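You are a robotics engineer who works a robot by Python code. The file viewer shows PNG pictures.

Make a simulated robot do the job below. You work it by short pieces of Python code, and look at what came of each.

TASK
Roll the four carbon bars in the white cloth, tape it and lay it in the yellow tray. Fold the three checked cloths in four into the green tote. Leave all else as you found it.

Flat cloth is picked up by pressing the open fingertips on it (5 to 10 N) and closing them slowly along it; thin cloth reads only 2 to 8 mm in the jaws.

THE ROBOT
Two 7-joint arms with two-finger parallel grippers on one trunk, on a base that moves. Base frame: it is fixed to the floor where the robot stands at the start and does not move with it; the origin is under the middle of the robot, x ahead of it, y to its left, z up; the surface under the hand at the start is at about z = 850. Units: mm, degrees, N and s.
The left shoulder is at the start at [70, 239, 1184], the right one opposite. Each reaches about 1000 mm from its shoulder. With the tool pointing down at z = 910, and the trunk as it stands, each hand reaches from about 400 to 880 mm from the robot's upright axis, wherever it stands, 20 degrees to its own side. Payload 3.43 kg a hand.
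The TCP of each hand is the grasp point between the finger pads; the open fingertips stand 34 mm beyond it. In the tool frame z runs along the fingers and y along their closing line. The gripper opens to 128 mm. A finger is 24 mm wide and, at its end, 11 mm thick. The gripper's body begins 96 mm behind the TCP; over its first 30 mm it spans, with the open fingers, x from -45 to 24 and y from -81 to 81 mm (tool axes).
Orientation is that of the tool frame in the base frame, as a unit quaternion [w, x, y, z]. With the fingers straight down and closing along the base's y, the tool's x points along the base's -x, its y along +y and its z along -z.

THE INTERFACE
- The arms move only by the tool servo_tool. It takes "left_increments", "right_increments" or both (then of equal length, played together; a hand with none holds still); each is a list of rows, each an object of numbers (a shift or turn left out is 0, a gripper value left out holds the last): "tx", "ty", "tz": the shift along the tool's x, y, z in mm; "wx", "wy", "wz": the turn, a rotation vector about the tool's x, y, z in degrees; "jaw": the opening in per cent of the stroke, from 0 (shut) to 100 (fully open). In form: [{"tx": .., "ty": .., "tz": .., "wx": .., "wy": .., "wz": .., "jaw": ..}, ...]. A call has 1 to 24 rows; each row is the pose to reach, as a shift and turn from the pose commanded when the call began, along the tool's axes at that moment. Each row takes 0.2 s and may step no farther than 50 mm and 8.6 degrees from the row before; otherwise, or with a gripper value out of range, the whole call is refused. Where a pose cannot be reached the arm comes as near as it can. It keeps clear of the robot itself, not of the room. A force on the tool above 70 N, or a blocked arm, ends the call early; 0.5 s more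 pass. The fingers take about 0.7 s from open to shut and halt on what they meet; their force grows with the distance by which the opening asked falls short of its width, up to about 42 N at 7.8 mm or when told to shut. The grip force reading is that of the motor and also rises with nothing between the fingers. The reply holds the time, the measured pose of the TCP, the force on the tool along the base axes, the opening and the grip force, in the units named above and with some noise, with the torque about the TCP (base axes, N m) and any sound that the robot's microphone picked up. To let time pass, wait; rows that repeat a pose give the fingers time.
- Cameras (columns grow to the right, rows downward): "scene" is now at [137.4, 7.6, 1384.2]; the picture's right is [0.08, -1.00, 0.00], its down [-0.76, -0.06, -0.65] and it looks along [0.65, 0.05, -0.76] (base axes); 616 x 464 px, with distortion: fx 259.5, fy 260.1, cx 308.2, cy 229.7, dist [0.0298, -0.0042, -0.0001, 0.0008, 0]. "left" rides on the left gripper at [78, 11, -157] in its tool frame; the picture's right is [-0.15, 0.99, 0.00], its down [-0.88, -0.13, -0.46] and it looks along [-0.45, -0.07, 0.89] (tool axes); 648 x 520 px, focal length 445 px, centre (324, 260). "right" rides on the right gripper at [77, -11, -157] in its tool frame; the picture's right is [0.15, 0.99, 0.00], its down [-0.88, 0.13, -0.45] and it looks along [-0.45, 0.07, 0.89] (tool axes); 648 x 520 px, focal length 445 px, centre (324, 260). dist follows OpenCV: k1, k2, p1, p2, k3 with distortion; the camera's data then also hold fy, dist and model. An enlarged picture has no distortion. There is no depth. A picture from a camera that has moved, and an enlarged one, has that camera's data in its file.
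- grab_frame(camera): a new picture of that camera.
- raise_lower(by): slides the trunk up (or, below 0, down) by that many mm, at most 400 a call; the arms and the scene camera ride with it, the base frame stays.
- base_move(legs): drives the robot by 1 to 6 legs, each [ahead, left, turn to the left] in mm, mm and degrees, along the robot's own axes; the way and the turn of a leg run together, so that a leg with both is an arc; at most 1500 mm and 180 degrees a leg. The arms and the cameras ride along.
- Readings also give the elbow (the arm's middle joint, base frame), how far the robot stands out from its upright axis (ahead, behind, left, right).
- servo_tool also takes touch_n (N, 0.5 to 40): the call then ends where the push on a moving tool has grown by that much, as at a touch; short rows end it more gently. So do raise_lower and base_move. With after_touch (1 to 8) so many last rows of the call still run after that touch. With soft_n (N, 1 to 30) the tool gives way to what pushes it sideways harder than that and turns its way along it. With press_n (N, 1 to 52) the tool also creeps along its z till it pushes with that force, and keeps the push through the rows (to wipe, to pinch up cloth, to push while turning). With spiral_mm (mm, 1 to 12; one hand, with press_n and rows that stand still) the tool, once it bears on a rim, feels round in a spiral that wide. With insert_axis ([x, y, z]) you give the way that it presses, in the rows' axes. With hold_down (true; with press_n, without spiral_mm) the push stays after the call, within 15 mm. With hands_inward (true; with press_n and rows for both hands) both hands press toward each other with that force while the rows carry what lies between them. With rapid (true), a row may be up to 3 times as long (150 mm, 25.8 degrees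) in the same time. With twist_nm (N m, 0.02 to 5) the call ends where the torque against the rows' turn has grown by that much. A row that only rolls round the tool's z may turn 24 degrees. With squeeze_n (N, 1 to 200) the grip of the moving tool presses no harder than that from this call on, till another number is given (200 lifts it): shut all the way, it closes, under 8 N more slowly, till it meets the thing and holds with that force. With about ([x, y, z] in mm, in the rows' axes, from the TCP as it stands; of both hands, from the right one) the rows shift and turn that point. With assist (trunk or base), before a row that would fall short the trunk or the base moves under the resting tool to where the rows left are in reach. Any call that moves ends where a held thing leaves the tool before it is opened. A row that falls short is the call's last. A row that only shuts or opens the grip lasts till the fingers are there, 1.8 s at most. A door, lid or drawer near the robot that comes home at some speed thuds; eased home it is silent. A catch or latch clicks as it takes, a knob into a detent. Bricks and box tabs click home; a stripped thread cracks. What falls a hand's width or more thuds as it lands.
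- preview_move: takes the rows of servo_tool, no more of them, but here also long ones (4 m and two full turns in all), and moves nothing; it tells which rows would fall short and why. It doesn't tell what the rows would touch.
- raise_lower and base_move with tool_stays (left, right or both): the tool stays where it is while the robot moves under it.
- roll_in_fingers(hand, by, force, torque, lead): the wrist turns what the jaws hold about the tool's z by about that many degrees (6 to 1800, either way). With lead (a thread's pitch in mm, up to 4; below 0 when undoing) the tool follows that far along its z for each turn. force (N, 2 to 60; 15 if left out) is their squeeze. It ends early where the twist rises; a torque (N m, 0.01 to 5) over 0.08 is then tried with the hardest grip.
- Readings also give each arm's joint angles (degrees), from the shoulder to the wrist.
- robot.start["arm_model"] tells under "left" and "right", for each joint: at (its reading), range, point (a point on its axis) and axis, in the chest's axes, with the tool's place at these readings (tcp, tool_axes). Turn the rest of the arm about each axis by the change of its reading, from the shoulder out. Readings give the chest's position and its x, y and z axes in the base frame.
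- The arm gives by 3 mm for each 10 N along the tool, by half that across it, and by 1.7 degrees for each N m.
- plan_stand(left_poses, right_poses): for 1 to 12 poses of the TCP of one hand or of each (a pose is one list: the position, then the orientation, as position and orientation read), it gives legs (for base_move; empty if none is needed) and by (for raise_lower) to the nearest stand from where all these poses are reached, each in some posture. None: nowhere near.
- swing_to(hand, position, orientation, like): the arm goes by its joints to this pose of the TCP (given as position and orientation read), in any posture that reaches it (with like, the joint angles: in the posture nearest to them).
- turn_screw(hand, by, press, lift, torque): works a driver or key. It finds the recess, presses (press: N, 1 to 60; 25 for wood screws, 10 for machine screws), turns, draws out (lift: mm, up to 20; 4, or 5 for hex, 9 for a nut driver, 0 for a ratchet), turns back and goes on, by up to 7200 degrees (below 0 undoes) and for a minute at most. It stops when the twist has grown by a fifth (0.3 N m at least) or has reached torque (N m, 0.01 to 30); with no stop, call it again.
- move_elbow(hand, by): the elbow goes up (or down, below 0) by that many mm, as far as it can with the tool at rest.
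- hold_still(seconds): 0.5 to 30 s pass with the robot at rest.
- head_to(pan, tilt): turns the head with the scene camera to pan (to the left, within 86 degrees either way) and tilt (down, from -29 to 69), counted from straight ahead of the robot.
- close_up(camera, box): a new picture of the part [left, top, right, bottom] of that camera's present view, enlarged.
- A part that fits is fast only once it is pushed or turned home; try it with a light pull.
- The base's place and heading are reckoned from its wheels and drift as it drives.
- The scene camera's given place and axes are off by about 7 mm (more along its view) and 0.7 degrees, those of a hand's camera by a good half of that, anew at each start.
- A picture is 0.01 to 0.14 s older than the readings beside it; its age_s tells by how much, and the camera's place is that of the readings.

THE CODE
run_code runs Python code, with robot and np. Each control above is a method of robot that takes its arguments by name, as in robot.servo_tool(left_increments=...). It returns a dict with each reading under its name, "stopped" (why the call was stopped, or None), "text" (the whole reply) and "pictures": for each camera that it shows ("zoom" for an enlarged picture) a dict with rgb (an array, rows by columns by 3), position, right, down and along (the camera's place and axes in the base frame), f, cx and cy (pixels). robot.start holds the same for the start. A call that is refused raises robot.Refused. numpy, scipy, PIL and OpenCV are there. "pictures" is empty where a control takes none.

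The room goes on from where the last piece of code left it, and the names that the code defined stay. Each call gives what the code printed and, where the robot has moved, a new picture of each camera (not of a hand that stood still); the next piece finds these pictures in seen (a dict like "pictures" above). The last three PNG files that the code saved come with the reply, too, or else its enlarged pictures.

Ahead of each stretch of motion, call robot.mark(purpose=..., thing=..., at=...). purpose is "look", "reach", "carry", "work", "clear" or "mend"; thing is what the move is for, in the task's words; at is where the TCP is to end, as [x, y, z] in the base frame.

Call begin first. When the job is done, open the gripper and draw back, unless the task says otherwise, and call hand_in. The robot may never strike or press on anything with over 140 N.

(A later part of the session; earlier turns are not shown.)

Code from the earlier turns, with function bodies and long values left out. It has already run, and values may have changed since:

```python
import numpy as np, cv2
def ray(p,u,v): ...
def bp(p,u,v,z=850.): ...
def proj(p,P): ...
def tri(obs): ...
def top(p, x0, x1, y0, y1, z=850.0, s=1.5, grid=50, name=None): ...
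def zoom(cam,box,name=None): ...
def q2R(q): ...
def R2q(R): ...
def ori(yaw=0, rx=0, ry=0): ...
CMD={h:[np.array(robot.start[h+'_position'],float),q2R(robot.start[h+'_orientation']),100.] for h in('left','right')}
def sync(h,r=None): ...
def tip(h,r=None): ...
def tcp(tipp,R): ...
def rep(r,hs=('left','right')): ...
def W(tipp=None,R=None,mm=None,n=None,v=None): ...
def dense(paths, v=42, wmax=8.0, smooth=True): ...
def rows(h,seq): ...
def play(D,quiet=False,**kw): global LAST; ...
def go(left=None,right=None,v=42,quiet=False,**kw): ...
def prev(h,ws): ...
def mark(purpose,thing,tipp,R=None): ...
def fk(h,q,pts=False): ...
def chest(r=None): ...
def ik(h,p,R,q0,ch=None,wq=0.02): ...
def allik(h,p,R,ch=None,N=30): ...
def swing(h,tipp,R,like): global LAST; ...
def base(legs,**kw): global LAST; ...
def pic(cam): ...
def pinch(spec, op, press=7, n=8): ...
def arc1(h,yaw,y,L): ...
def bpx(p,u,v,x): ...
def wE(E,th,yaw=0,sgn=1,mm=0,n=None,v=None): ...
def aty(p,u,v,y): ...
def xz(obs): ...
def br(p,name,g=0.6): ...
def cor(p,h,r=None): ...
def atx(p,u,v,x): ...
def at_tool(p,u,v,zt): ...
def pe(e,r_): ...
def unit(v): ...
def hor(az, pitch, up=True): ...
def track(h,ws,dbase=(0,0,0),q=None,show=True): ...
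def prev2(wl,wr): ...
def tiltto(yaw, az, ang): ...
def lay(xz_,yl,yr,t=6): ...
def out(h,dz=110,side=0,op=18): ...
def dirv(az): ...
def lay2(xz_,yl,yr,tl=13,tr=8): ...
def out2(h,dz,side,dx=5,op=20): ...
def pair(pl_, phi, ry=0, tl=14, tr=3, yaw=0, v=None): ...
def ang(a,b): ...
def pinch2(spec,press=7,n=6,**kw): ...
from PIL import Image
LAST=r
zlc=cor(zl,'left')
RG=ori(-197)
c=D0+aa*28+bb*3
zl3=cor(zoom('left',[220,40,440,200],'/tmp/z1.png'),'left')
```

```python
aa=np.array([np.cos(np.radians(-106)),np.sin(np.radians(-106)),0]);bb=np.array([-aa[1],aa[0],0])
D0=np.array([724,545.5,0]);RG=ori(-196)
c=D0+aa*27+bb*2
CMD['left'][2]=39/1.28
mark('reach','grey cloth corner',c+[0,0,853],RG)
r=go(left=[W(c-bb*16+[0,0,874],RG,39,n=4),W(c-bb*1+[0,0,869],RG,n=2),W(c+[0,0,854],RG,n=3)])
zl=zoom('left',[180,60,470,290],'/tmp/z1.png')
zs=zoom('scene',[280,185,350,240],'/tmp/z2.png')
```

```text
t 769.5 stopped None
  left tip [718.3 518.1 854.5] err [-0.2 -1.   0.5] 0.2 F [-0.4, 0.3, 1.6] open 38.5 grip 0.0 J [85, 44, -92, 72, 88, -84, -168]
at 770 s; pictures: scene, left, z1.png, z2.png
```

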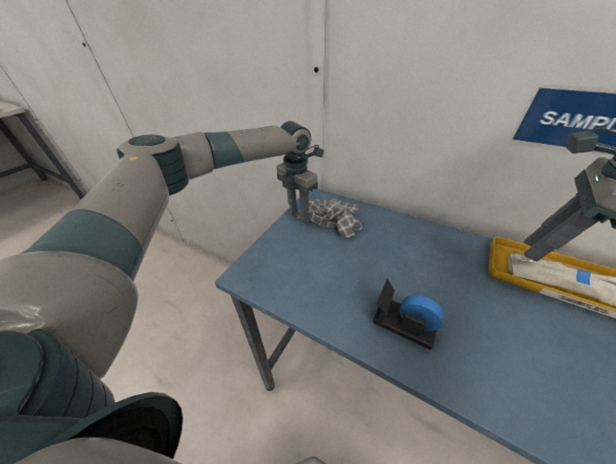

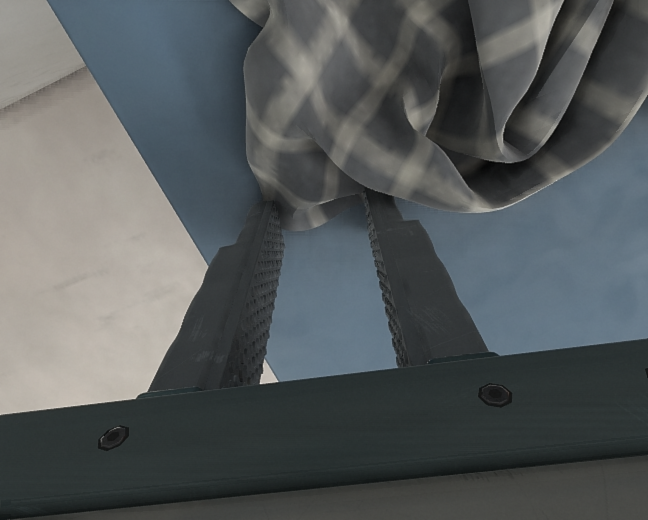

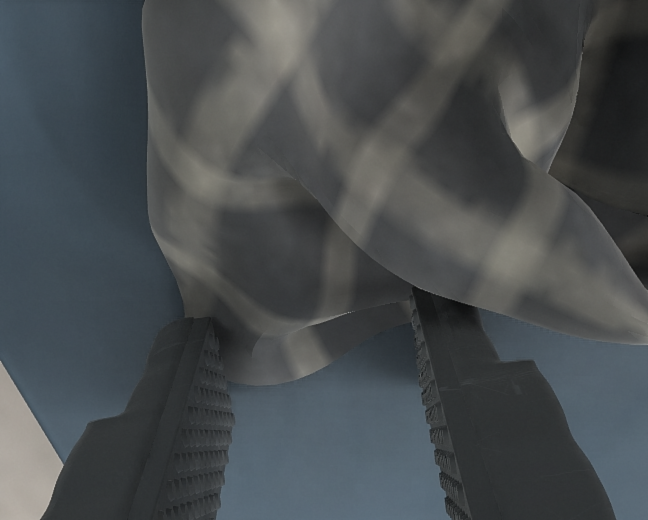

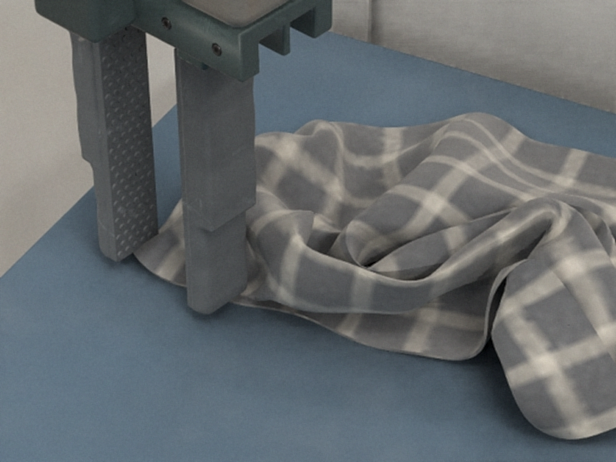

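```python
mark('reach','grey cloth corner',c+aa*6+[0,0,851],RG)
r=pinch2({'left':aa*6+bb*3},press=7,n=6)
zl=zoom('left',[180,60,470,290],'/tmp/z1.png')
zs=zoom('scene',[280,185,350,240],'/tmp/z2.png')
```

```text
t 772.4 stopped None
  left tip [720.3 511.9 852.4] err [ 0.5 -0.5 -1.6] 0.3 F [-0.8, 0.3, 6.7] open 7.8 grip 4.7 J [85, 43, -92, 71, 88, -83, -168]
at 773 s; pictures: scene, left, z1.png, z2.png
```

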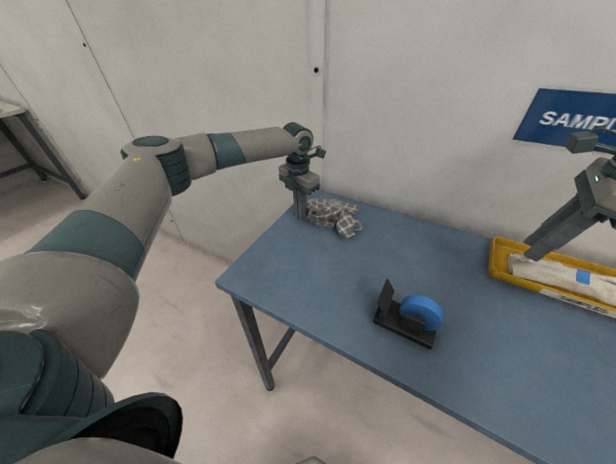

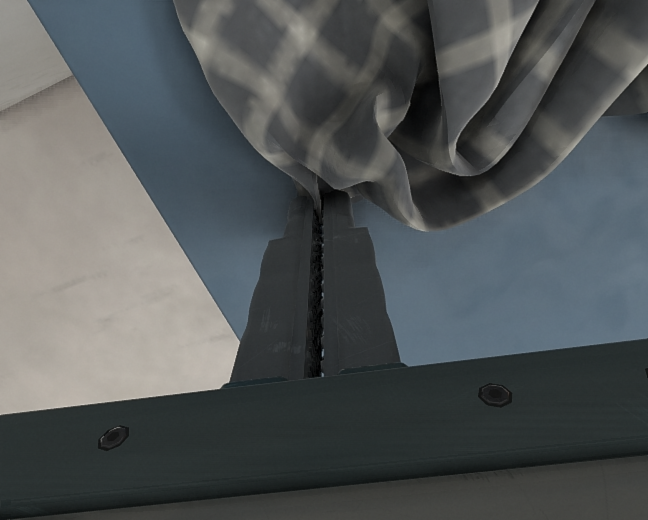

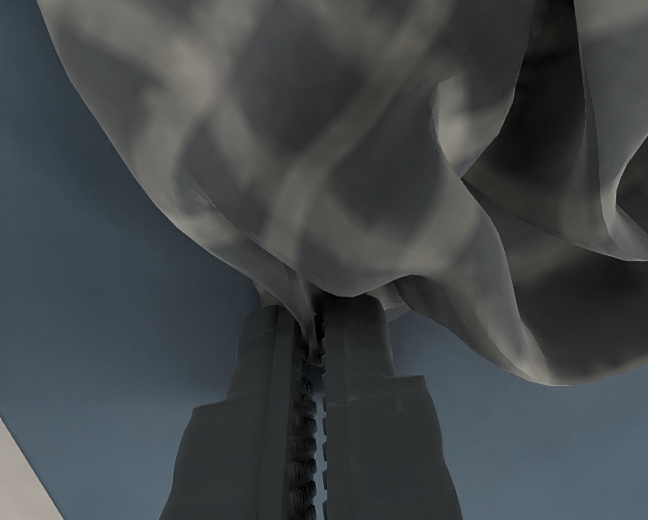

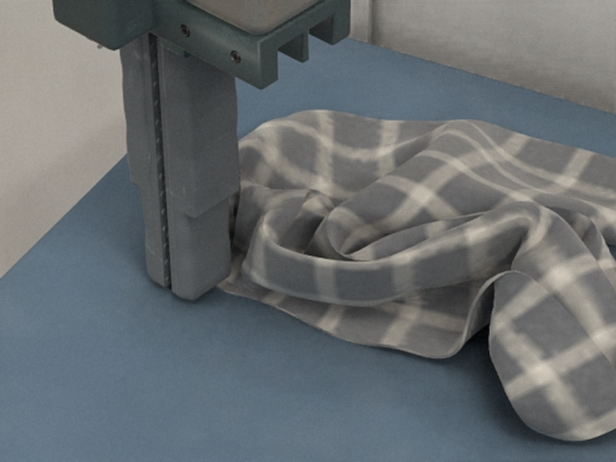

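```python
mark('carry','grey cloth',[716,495,930],RG)
r=go(left=[W([720,510,868],RG,n=2),W([716,495,930],RG,v=25)])
zl=zoom('left',[180,60,470,290],'/tmp/z1.png')
zs=zoom('scene',[280,160,380,245],'/tmp/z2.png')
```

```text
t 774.2 stopped None
  left tip [715.8 495.4 926.6] err [ 0.1  0.3 -3.4] 0.5 F [0.0, 0.3, -0.3] open 3.0 grip 14.1 J [90, 43, -89, 74, 90, -91, -165]
at 775 s; pictures: scene, left, z1.png, z2.png
```

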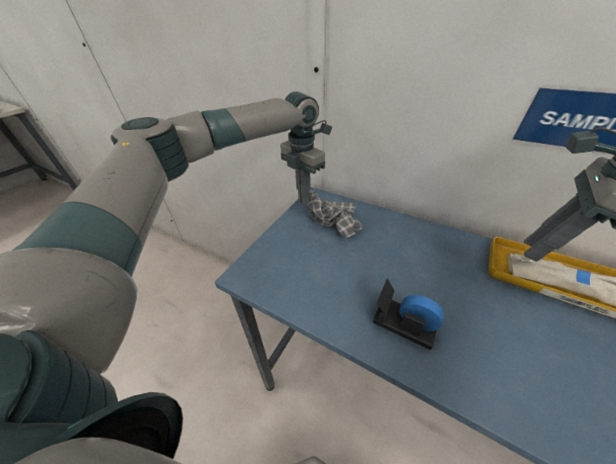

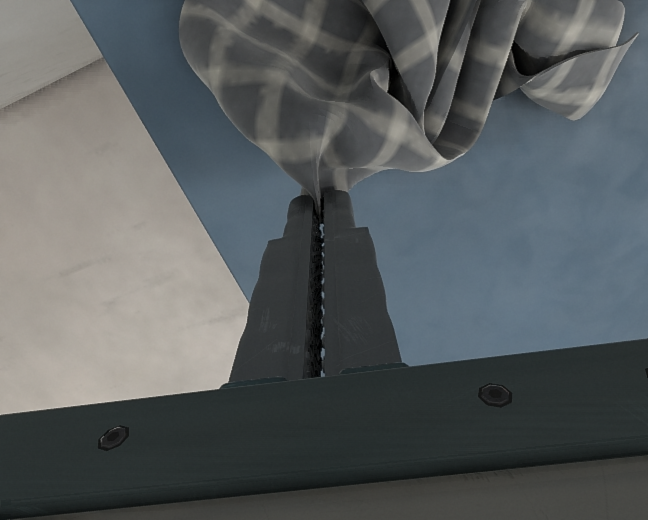

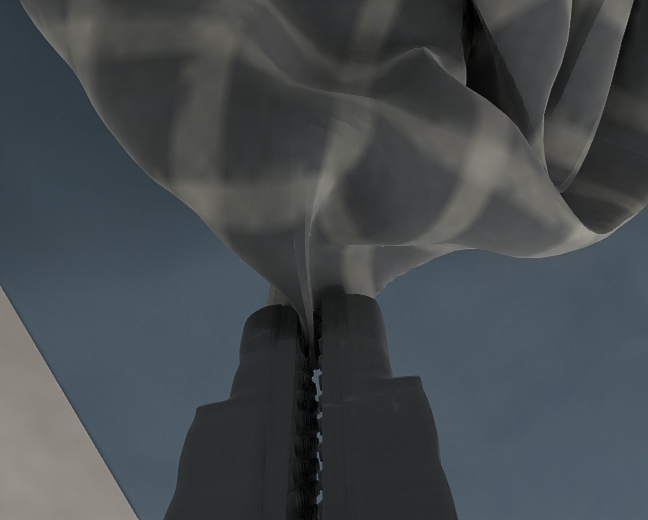

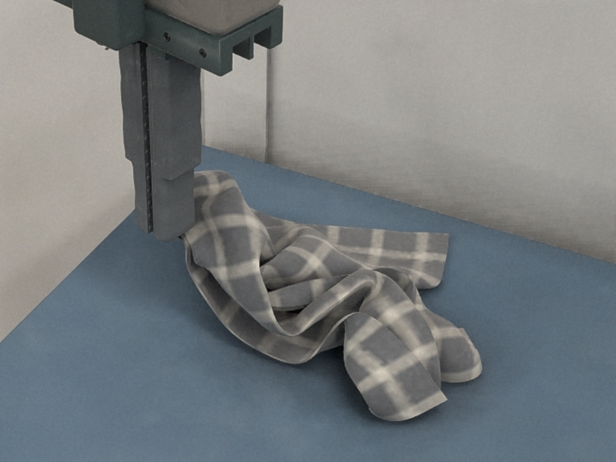

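```python
bx,by=LAST['robot x, y, heading'][:2]
RH=ori(-112,0,-18);RR=hor(60,32)
wl=[W([722,462,1060],ori(-180,0,-4),v=30),W([705,425,1250],ori(-150,0,-14),v=34),W([685,360,1343],ori(-130,0,-18),v=30),W([bx+661,by-14,1343],RH,v=26)]
wr=[None,W([bx+640,by-200,1080],tiltto(-105,70,28)),W([bx+600,by-190,1140],tiltto(-115,62,46)),W([bx+570,by-175,1170],RR,34)]
if prev2(wl,wr):
    mark('carry','grey cloth',[597,-373,1340],RH)
    r=go(left=wl,right=wr)
```

```text
every row is in reach
t 781.9 stopped None
  left tip [ 661.4  117.  1339.8] err [ 0.2  0.  -3.2] 0.3 F [-0.8, 0.5, 0.1] open 3.0 grip 14.7 J [129, 6, -90, 62, 108, -101, -54]
  right tip [ 570.3  -45.9 1169.9] err [ 0.1 -1.9 -0. ] 0.3 F [0.9, 1.0, -0.6] open 33.7 grip 0.0 J [118, 69, -102, 125, -68, 38, -8]
at 782 s; pictures: scene, right, left
```

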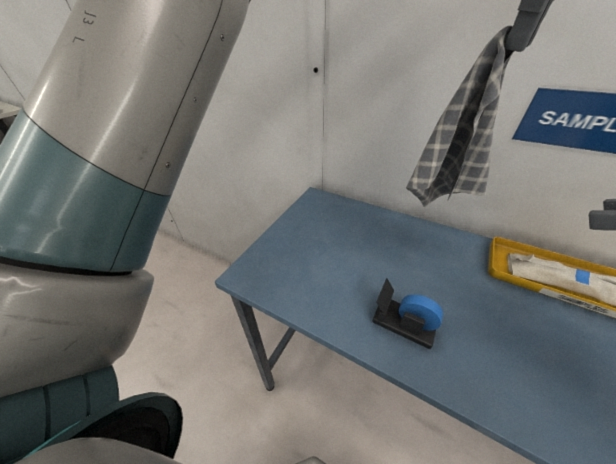

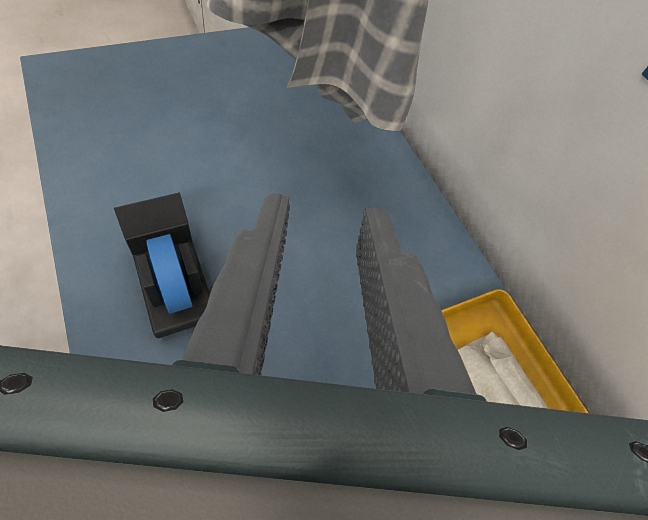

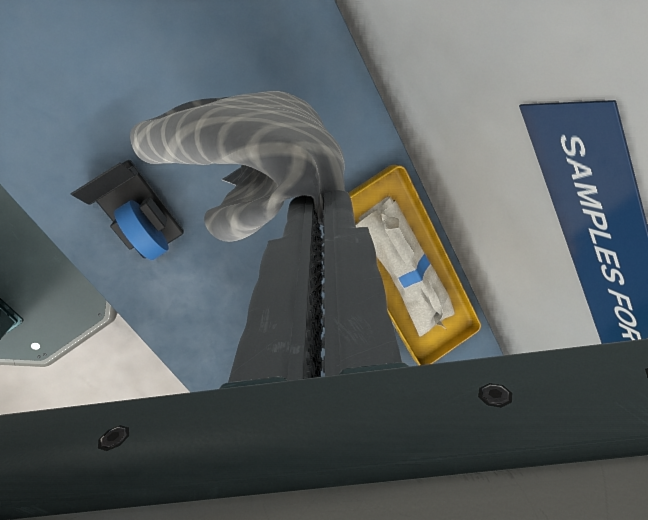

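```python
mark('carry','grey cloth',[597,-373,1340],RH)
r=base([[-64-bx,-359-by,0]]);CMD['left'][2]=0
r=robot.head_to(pan=0,tilt=36);LAST=r
print(tip('left'),tip('right'),LAST['left_opening'])
```

```text
[-66.2, -346.8, -0.1] None
[ 592.44776573 -360.13241166 1339.84504457] [ 502.2623358  -522.52543794 1169.68381604] 3.0
at 787 s; pictures: scene, right, left
```

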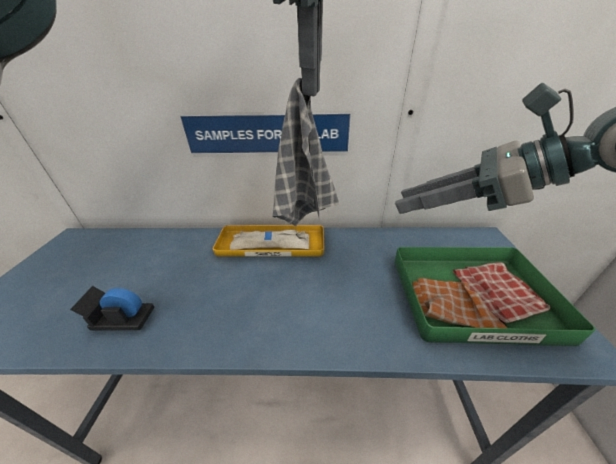

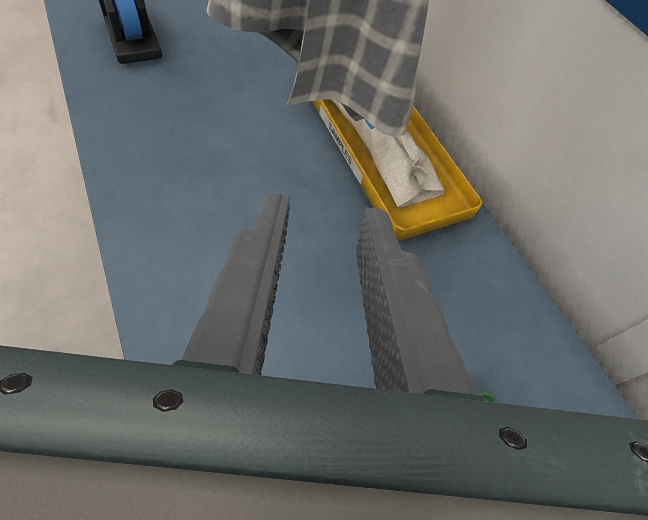

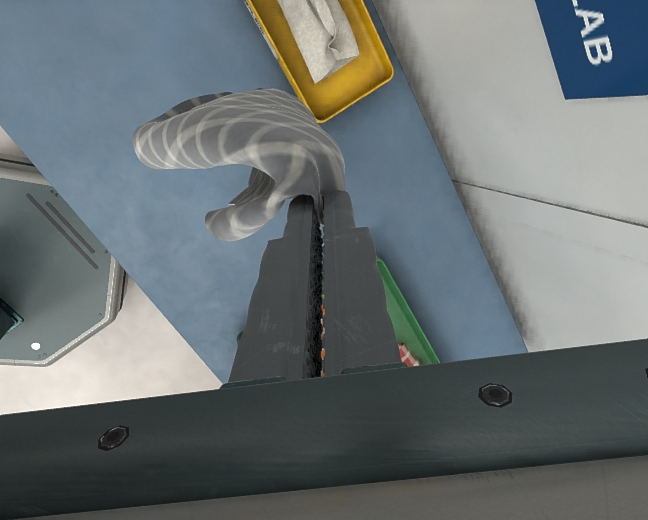

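```python
ps=zoom('scene',[220,20,420,320],'/tmp/z1.png')
pr=pic('right');Image.fromarray(pr['rgb']).save('/tmp/z2.png')
pl=zoom('left',[120,40,400,280],'/tmp/z3.png')
```

```text
at 789 s; pictures: z1.png, z2.png, z3.png
```

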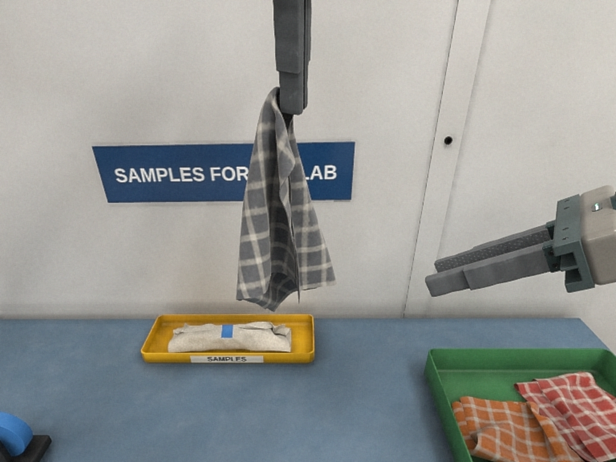

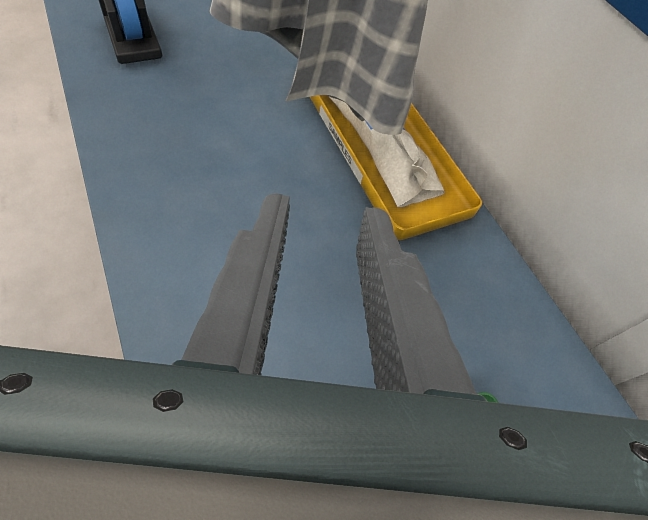

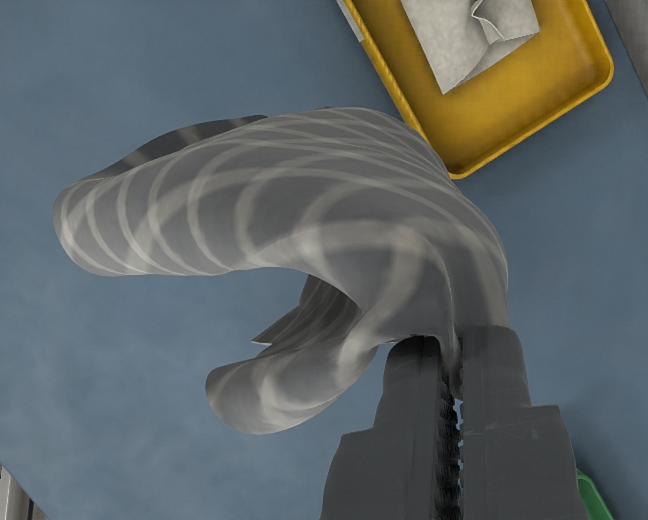

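```python
ps=zoom('scene',[255,70,355,235],'/tmp/z1.png')
pr=zoom('right',[190,0,450,150],'/tmp/z2.png')
pl=zoom('left',[190,150,340,260],'/tmp/z3.png')
```

```text
at 791 s; pictures: z1.png, z2.png, z3.png
```

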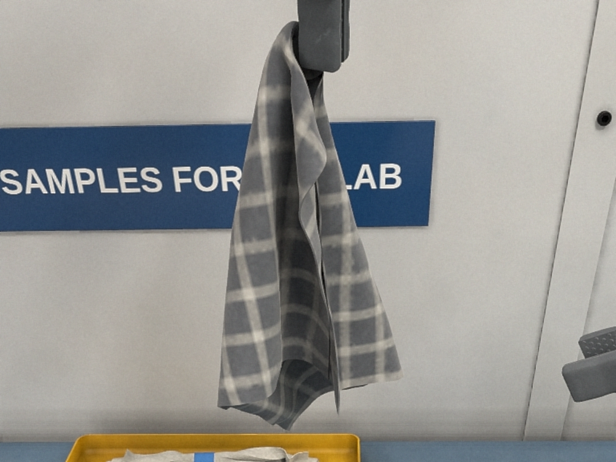

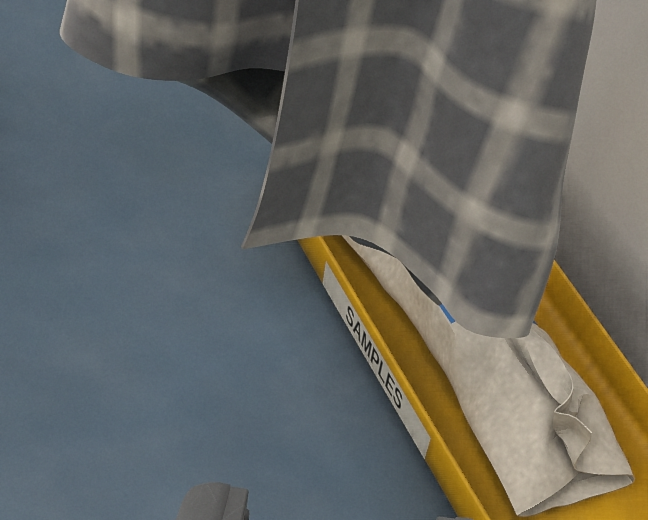

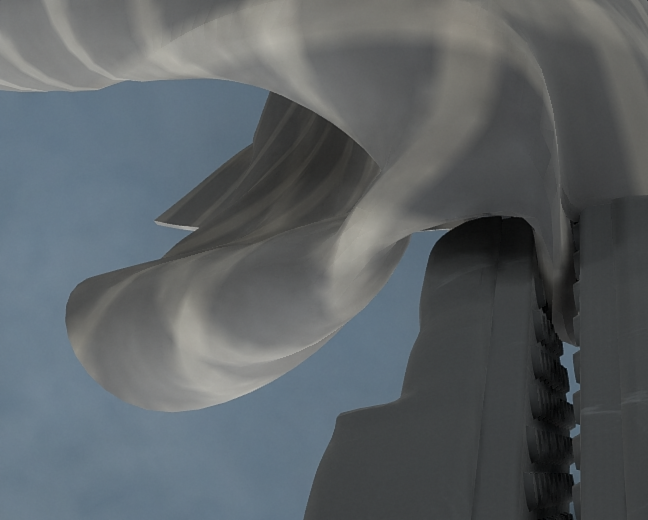

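```python
prc=cor(pr,'right');plc=cor(pl,'left')
print('R-L',tri([(prc,243,247),(plc,155,222)]))
for uv in [(343,390),(340,415),(400,378),(219,406),(289,430)]:
    print(uv,tri([(prc,243,247),(ps,*uv)]),tri([(plc,155,222),(ps,*uv)]))
print('lobe',tri([(prc,525,335),(ps,400,378)]),tri([(prc,62,38),(ps,219,406)]))
ps2=zoom('scene',[290,150,345,228],'/tmp/z1.png');ps3=zoom('scene',[280,75,335,165],'/tmp/z2.png')
```

```text
R-L (array([ 553.7, -366.7, 1107. ]), [1.5, 1.5])
(343, 390) (array([ 555.4, -369.7, 1115.4]), [5.4, 5.4]) (array([ 553.1, -365.3, 1122.3]), [1.7, 1.7])
(340, 415) (array([ 555.8, -364. , 1101.1]), [2.6, 2.6]) (array([ 552. , -366.1, 1101. ]), [1.0, 1.0])
(400, 378) (array([ 536.4, -406.8, 1142.9]), [0.0, 0.0]) (array([ 552.4, -385.9, 1129.9]), [23.3, 23.3])
(219, 406) (array([ 603. , -275.2, 1051.8]), [23.6, 23.6]) (array([ 542.6, -318.9, 1129. ]), [44.4, 44.4])
(289, 430) (array([ 575.4, -325. , 1069.6]), [0.9, 0.9]) (array([ 548.7, -346.8, 1094.8]), [21.3, 21.3])
lobe (array([ 632.5, -417.8, 1089. ]), [3.4, 3.4]) (array([ 529.4, -276.7, 1124. ]), [0.0, 0.0])
at 791 s; pictures: z1.png, z2.png
```

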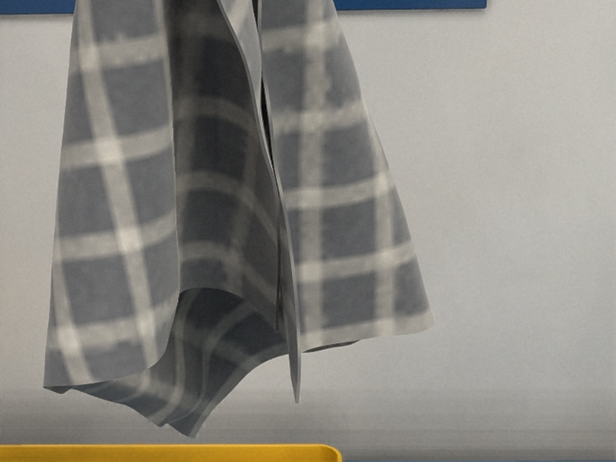

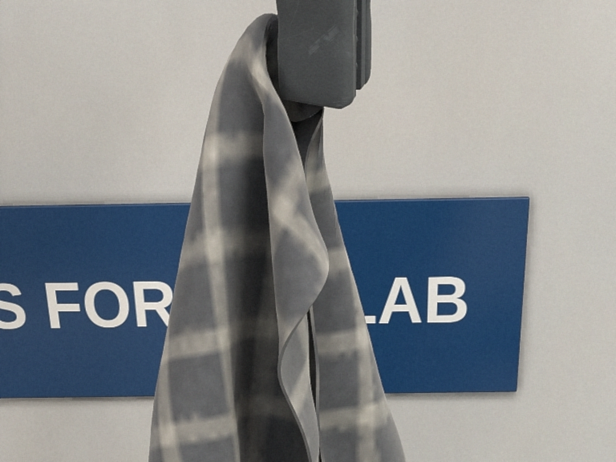

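```python
for nm,uv in [('low',(195,437)),('c2',(277,332)),('arch',(195,290)),('notch',(165,420))]:
  for x in [540,560,580,600,620,640,660,680]:
    P=atx(ps2,*uv,x);print(nm,np.round(P),np.round(proj(prc,P)),np.round(proj(plc,P)),round(np.linalg.norm(P-tip('left'))))
# stripe pitch from the right camera on the lobe
P0=np.array([554,-366,1104.]);P1=np.array([632,-418,1089.]);n=np.cross(P1-P0,[0.15,0.05,1]);n/=np.linalg.norm(n)
def onp(u,v):
    o=np.array(prc['position']);d=ray(prc,u,v);d=d[1] if isinstance(d,tuple) else d
    return o+d*((P0-o)@n)/(d@n)
print([np.round(onp(*a)) for a in [(243,247),(310,225),(330,140),(352,42),(405,160),(470,210),(515,112)]])
```

```text
low [ 540. -327. 1095.] [151. 206.] [-5. 95.] 253
low [ 560. -326. 1081.] [205. 228.] [68. 35.] 263
low [ 580. -325. 1067.] [255. 247.] [137. -22.] 275
low [ 600. -324. 1053.] [300. 265.] [202. -75.] 289
low [ 620. -323. 1039.] [342. 281.] [ 263. -125.] 304
low [ 640. -322. 1025.] [380. 297.] [ 320. -173.] 320
low [ 660. -321. 1011.] [415. 310.] [ 375. -217.] 338
low [ 680. -320.  997.] [448. 323.] [ 426. -260.] 356
c2 [ 540. -356. 1139.] [184. 140.] [ 84. 241.] 208
c2 [ 560. -356. 1127.] [247. 165.] [163. 177.] 215
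c2 [ 580. -357. 1115.] [304. 188.] [239. 118.] 225
c2 [ 600. -357. 1103.] [356. 209.] [309.  62.] 237
c2 [ 620. -357. 1091.] [404. 229.] [376.   9.] 251
c2 [ 640. -358. 1079.] [447. 246.] [439. -41.] 265
c2 [ 660. -358. 1067.] [488. 263.] [499. -88.] 281
c2 [ 680. -359. 1055.] [525. 278.] [ 556. -133.] 298
arch [ 540. -328. 1156.] [147.  27.] [ -5. 134.] 194
arch [ 560. -327. 1144.] [211.  54.] [79. 65.] 201
arch [ 580. -326. 1133.] [269.  78.] [159.  -0.] 210
arch [ 600. -326. 1122.] [322. 100.] [234. -62.] 221
arch [ 620. -325. 1110.] [370. 120.] [ 305. -120.] 234
arch [ 640. -324. 1099.] [414. 138.] [ 373. -175.] 248
arch [ 660. -323. 1088.] [455. 155.] [ 436. -227.] 264
arch [ 680. -322. 1076.] [492. 171.] [ 497. -276.] 280
notch [ 540. -316. 1102.] [138. 166.] [-38.  56.] 247
notch [ 560. -315. 1089.] [194. 188.] [37. -6.] 257
notch [ 580. -313. 1075.] [244. 208.] [108. -65.] 269
notch [ 600. -312. 1062.] [289. 226.] [ 174. -120.] 282
notch [ 620. -311. 1048.] [331. 243.] [ 237. -172.] 297
notch [ 640. -309. 1034.] [370. 258.] [ 295. -221.] 313
notch [ 660. -308. 1021.] [405. 273.] [ 351. -268.] 330
notch [ 680. -307. 1007.] [438. 286.] [ 404. -312.] 348
[array([[ 555., -367., 1106.]]), array([[ 573., -376., 1118.]]), array([[ 577., -375., 1145.]]), array([[ 581., -373., 1172.]]), array([[ 595., -387., 1143.]]), array([[ 613., -399., 1132.]]), array([[ 619., -399., 1162.]])]
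at 791 s; pictures: none, as the robot has not moved
```

```python
TL=tip('left');sync('left');CMD['left'][2]=0
RH2=ori(-60,0,-16);RR=hor(54,32)
mark('reach','grey cloth, second corner',[578,-388,1124],RR)
wl=[W(TL,RH2,n=9)];wr=[W([536,-446,1158],RR,26,n=9)]
if prev2(wl,wr): r=go(left=wl,right=wr)
```

```text
every row is in reach
t 794.5 stopped None
  left tip [ 593.5 -358.6 1338.9] err [ 1.   1.5 -0.9] 0.1 F [-0.6, 0.2, 0.3] open 3.0 grip 14.2 J [130, 5, -94, 59, 112, -101, -4]
  right tip [ 537.3 -444.  1157. ] err [ 1.3  1.9 -1. ] 0.2 F [0.1, 1.1, -0.6] open 27.4 grip 0.0 J [119, 57, -107, 126, -94, 31, 25]
at 795 s; pictures: scene, right, left
```

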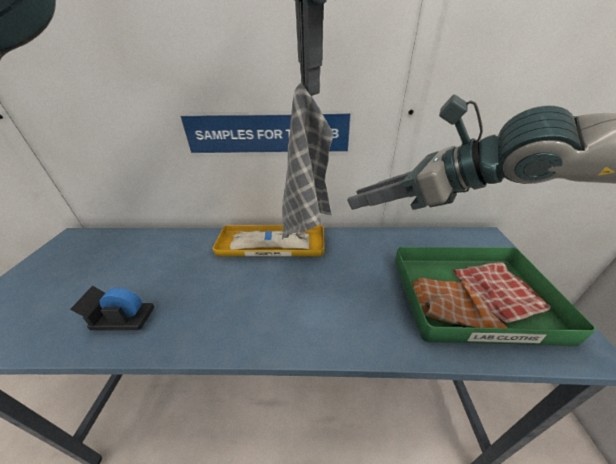

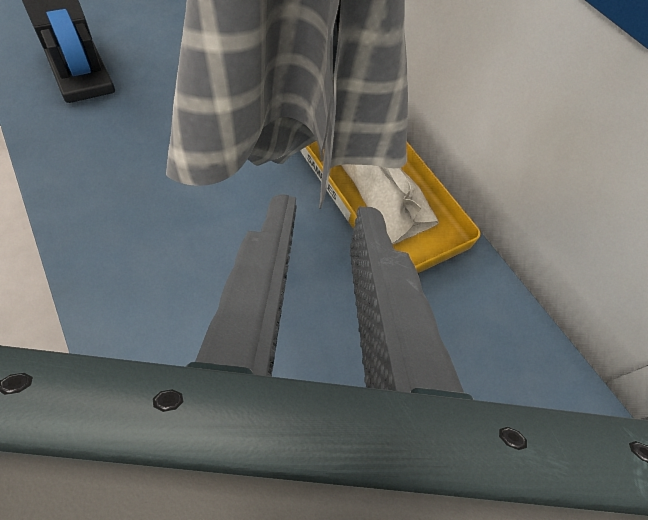

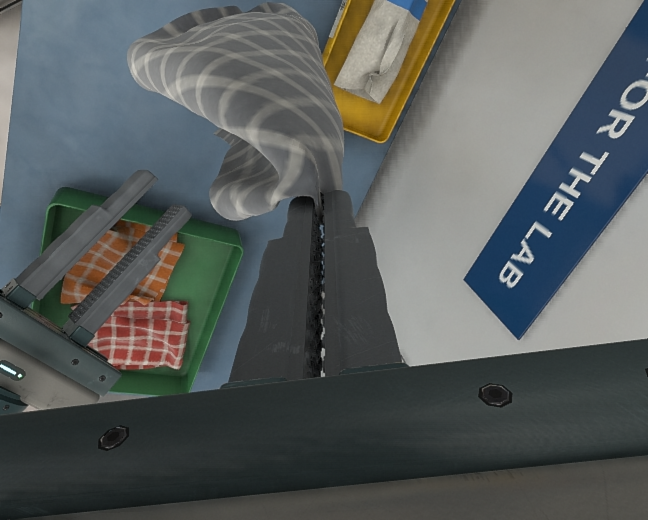

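```python
ps=zoom('scene',[270,130,370,235],'/tmp/z1.png')
pr=zoom('right',[190,0,470,230],'/tmp/z2.png')
pl=zoom('left',[170,110,400,300],'/tmp/z3.png')
```

```text
at 796 s; pictures: z1.png, z2.png, z3.png
```

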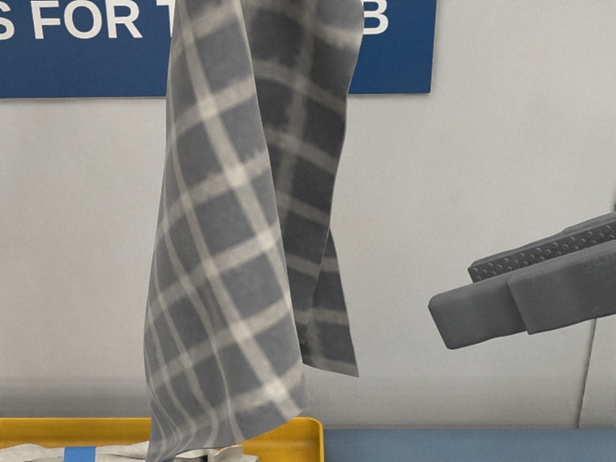

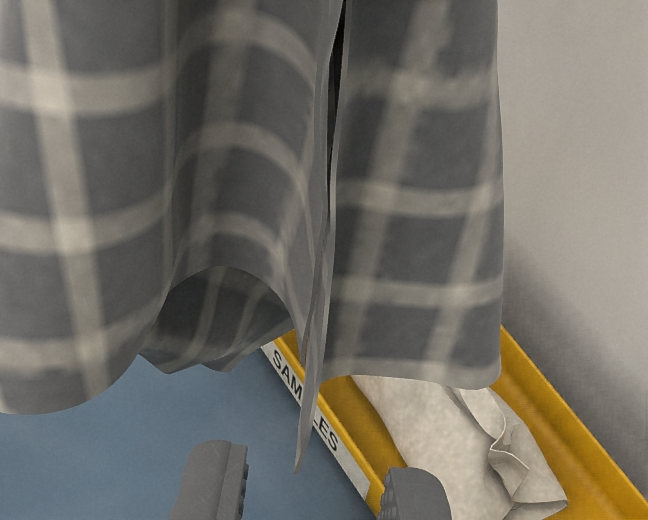

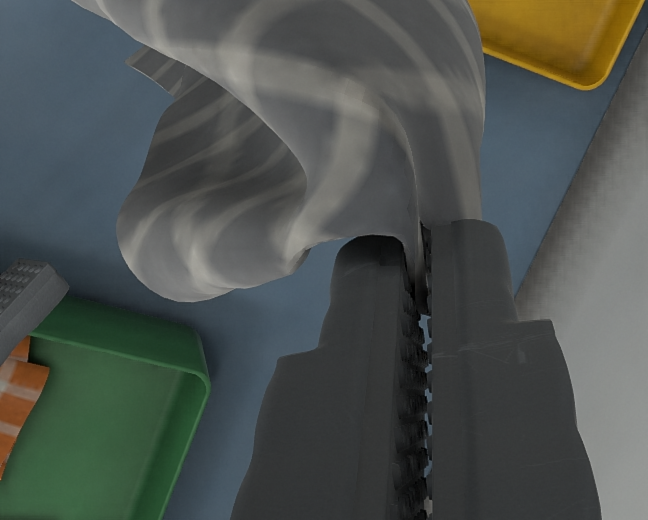

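```python
ps=zoom('scene',[300,160,370,228],'/tmp/z1.png')
pr=zoom('right',[260,100,400,225],'/tmp/z2.png')
print(robot.grab_frame(camera='right')['text'][:300])
```

```text
taken
at 796 s; pictures: z1.png, z2.png
```

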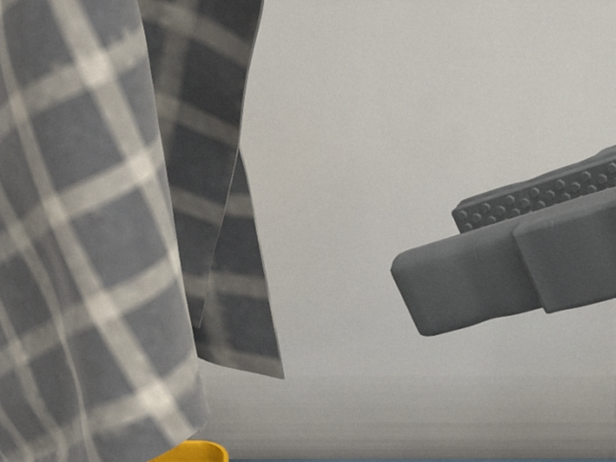

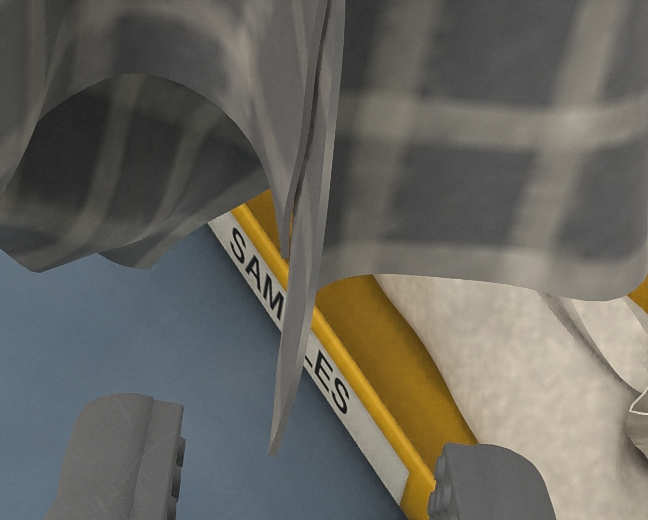

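```python
prc=cor(pr,'right')
Rr=q2R(LAST['right_orientation']);Tr=np.array(LAST['right_position'])+Rr.apply([0,0,34])
for sy in (1,-1):
  for sx in (12,-12):
    P=Tr+Rr.apply([sx,sy*(13.5+8),0]);print(sy,sx,np.round(P),np.round(proj(ps,P)))
A=tri([(prc,272,457),(ps,285,379)]);C=tri([(prc,287,262),(ps,200,329)]);print(A,C)
```

```text
1 12 [ 558. -451. 1167.] [474. 198.]
1 -12 [ 551. -462. 1147.] [504. 270.]
-1 12 [ 524. -426. 1167.] [405. 255.]
-1 -12 [ 516. -437. 1147.] [438. 331.]
(array([ 570.8, -399. , 1095.6]), [1.0, 1.0]) (array([ 588.9, -371.5, 1104. ]), [1.2, 1.2])
at 796 s; pictures: none, as the robot has not moved
```

```python
A,eA=tri([(prc,272,457),(ps,285+14,379-5)]);C,eC=tri([(prc,287,262),(ps,200+14,329-5)]);print(A,eA,C,eC)
az=np.degrees(np.arctan2(*(C-A)[[1,0]]));print(az)
e=np.array([np.cos(np.radians(57)),np.sin(np.radians(57)),0]);nn=np.array([-e[1],e[0],0])
def onA(u,v):
    o=np.array(ps['position']);d=np.ravel(ray(ps,u+14,v-5));P=o+d*((A-o)@nn)/(d@nn);return np.round([(P-A)@e,P[2]-A[2]],1)
for uv in [(285,379),(200,357),(268,290),(255,220),(240,147),(200,329),(215,260),(228,200)]: print(uv,onA(*uv))
```

```text
[ 568.  -402.5 1100.2] [1.8, 1.8] [ 585.7 -375.5 1108.5] [1.8, 1.8]
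56.75293225066408
(285, 379) [-1.4 -1.2]
(200, 357) [30.6 -3.7]
(268, 290) [ 6.7 29.6]
(255, 220) [12.6 52.8]
(240, 147) [19.1 75.8]
(200, 329) [31.   7.1]
(215, 260) [26.3 34.5]
(228, 200) [22.4 56.9]
at 796 s; pictures: none, as the robot has not moved
```

```python
RR=hor(56,21)
G=A+e*18+[0,0,11]
zz=RR.apply([0,0,1])
wr=[W(G-zz*32,RR,26,n=4),W(G,RR,n=4)]
if prev2([None]*2,wr):
    mark('reach','grey cloth, second corner',G,RR)
    r=go(right=wr)
ps=zoom('scene',[300,160,370,228],'/tmp/z1.png')
pr=zoom('right',[240,100,400,260],'/tmp/z2.png')
```

```text
every row is in reach
t 797.8 stopped None
  right tip [ 578.2 -385.7 1110.6] err [ 0.3  1.8 -0.6] 0.2 F [1.4, 0.9, -0.2] open 27.4 grip 0.1 J [99, 51, -99, 123, -127, 22, 44]
at 798 s; pictures: scene, right, z1.png, z2.png
```

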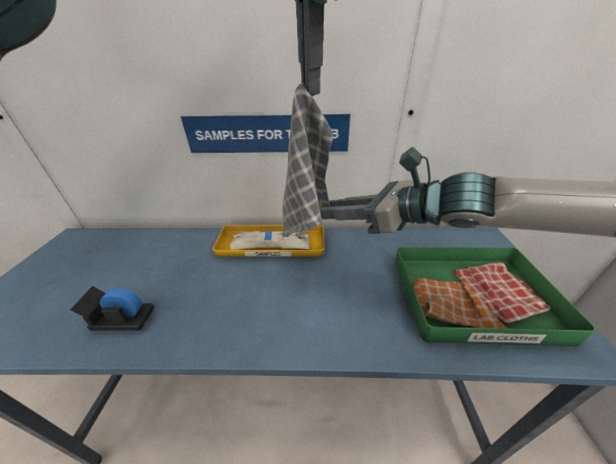

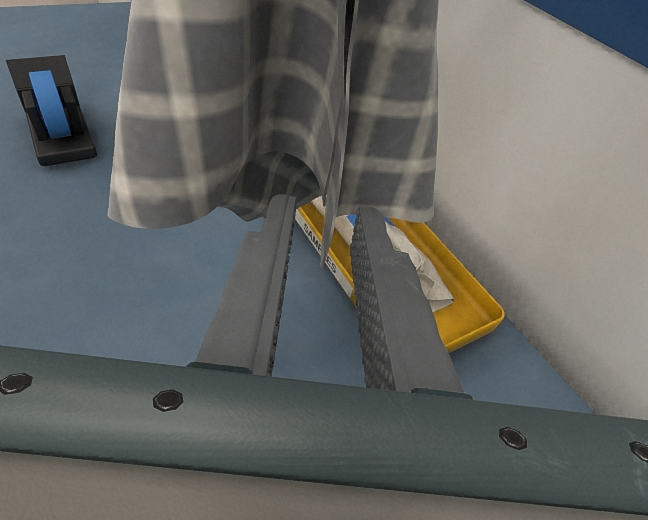

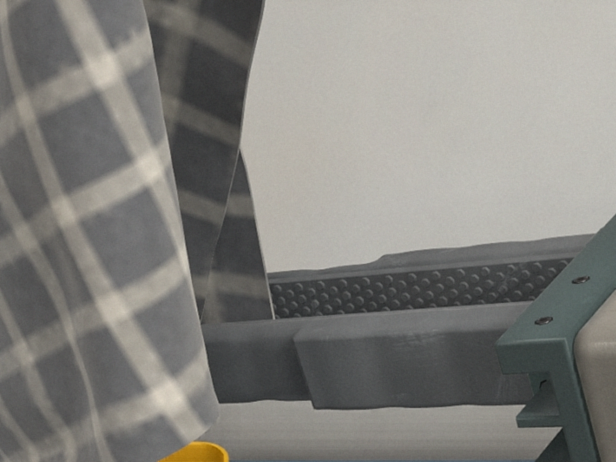

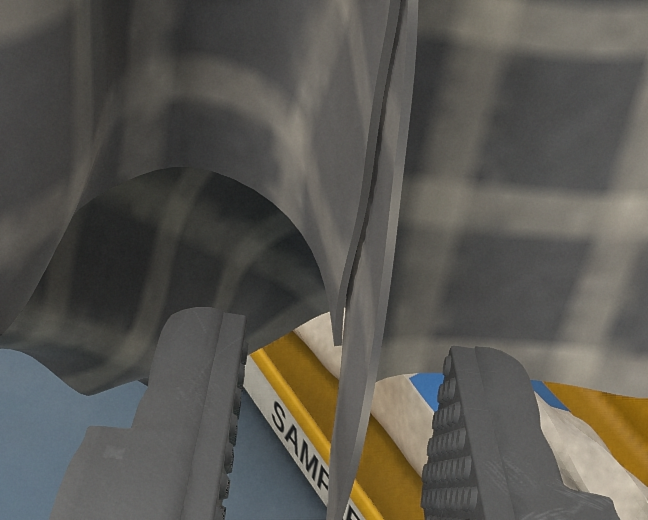

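```python
pr2=cor(pr,'right');print('C',tri([(prc,287,262),(pr2,338,345)]),G)
r=go(right=[W(G+zz*2,RR,0,n=4),W(n=3)])
pr=zoom('right',[240,100,400,260],'/tmp/z2.png')
```

```text
C (array([ 578.9, -384.7, 1123.2]), [0.4, 0.4]) [ 577.80350263 -387.40392978 1111.2       ]
t 800.6 stopped None
  right tip [ 580.2 -384.5 1110.1] err [ 1.2  1.4 -0.6] 0.4 F [1.0, 1.4, -0.8] open 1.9 grip 12.7 J [98, 51, -98, 123, -128, 22, 44]
at 801 s; pictures: scene, right, z2.png
```

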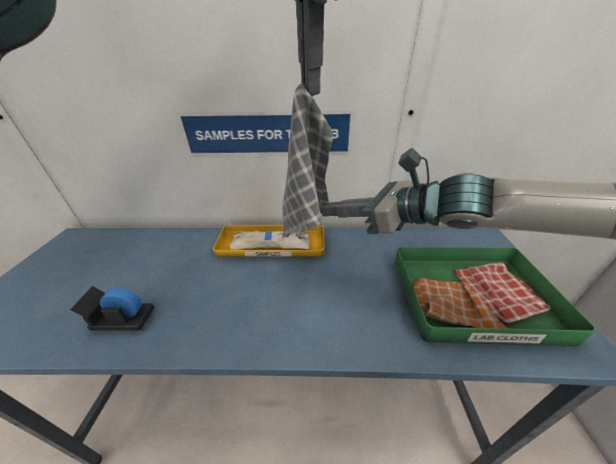

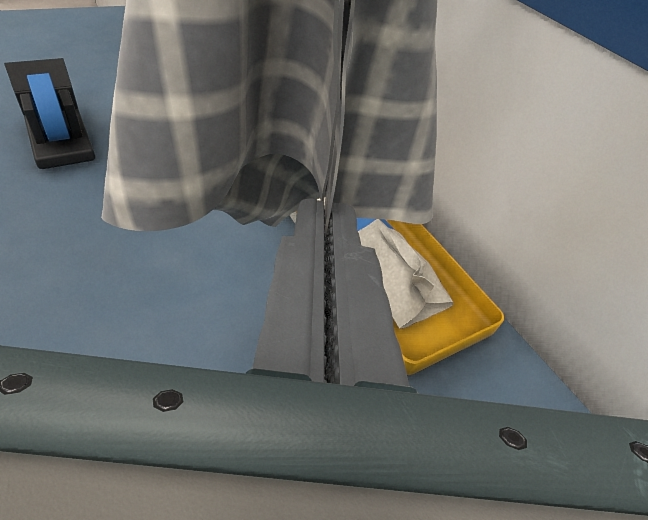

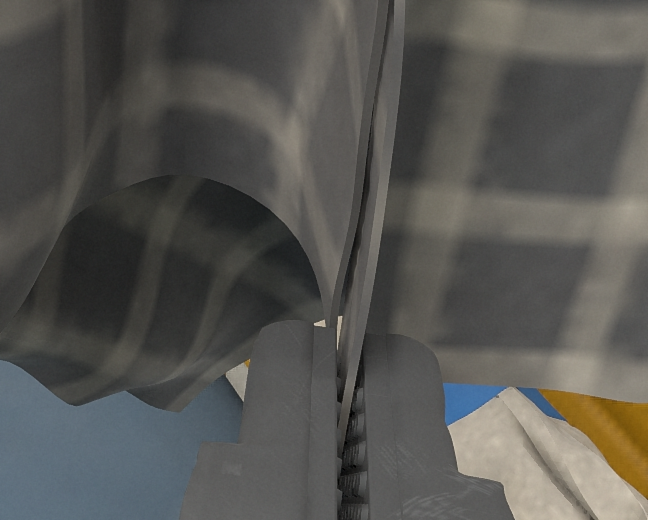

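```python
for h in ('left','right'): sync(h);CMD[h][2]=0
TL,TR=tip('left'),tip('right');M0=(TL+TR)/2;M1=np.array([528,-400,1172.])
d=TL-TR;print(np.linalg.norm(d),np.degrees(np.arctan2(d[1],d[0])),np.degrees(np.arcsin(d[2]/np.linalg.norm(d))))
wl=[];wr=[]
for s,el,az,pt,L,yl,ry in [(0.2,68,72,30,222,-64,-15),(0.4,50,100,44,218,-70,-14),(0.6,32,128,60,216,-77,-12),(0.8,15,156,77,216,-84,-10),(1,0,180,91,218,-90,-8)]:
    M=M0+(M1-M0)*s;u=np.array([np.cos(np.radians(az))*np.cos(np.radians(el)),np.sin(np.radians(az))*np.cos(np.radians(el)),np.sin(np.radians(el))])
    wl.append(W(M+u*L/2,ori(yl,0,ry),v=24));wr.append(W(M-u*L/2,hor(az,pt),v=24));print(np.round(wl[-1]['p']),np.round(wr[-1]['p']))
if prev2(wl,wr):
    mark('work','spread the grey cloth',wl[-1]['p'],wl[-1]['R'])
    r=go(left=wl,right=wr)
```

```text
230.9381075874428 61.92307389839139 82.87606343488699
[ 588. -338. 1317.] [ 562. -417. 1111.]
[ 551. -314. 1287.] [ 576. -452. 1120.]
[ 495. -317. 1250.] [ 608. -461. 1136.]
[ 444. -352. 1210.] [ 635. -437. 1155.]
[ 419. -400. 1172.] [ 637. -400. 1172.]
every row is in reach
t 806.5 stopped None
  left tip [ 418.7 -399.3 1172.1] err [-0.3  0.7  0.1] 0.2 F [-0.5, 1.0, 0.2] open 3.0 grip 14.7 J [124, 10, -91, 103, 116, -88, 2]
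  right tip [ 637.  -399.7 1172. ] err [0.2 0.4 0. ] 0.4 F [-0.7, -0.5, 0.0] open 1.9 grip 12.6 J [114, 10, -95, 60, -70, 101, -130]
at 807 s; pictures: scene, right, left
```

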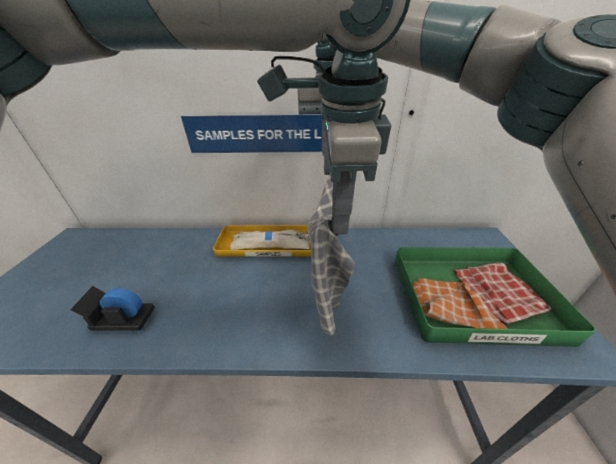

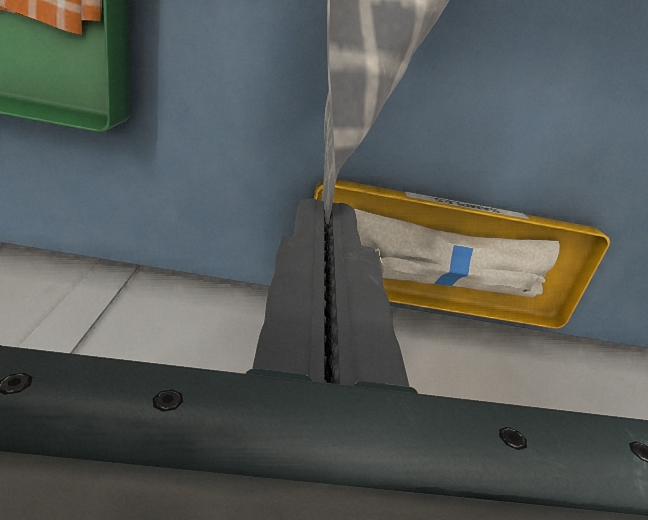

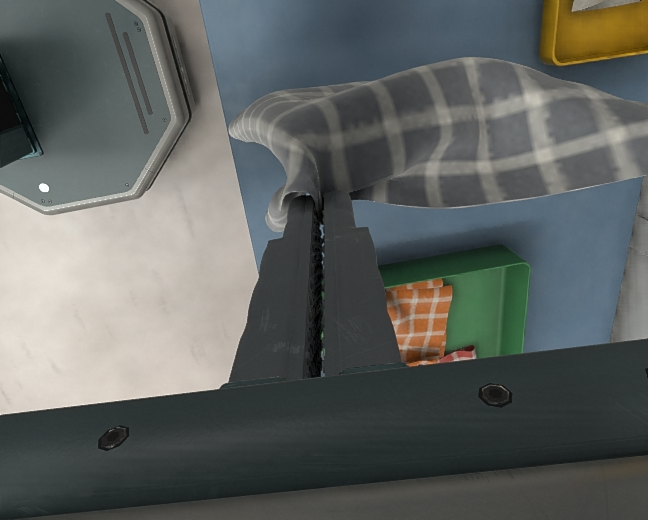

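```python
ps=zoom('scene',[270,170,400,345],'/tmp/z1.png')
pl=zoom('left',[200,40,460,250],'/tmp/z2.png')
pr=pic('right');Image.fromarray(pr['rgb']).save('/tmp/z3.png')
```

```text
at 808 s; pictures: z1.png, z2.png, z3.png
```

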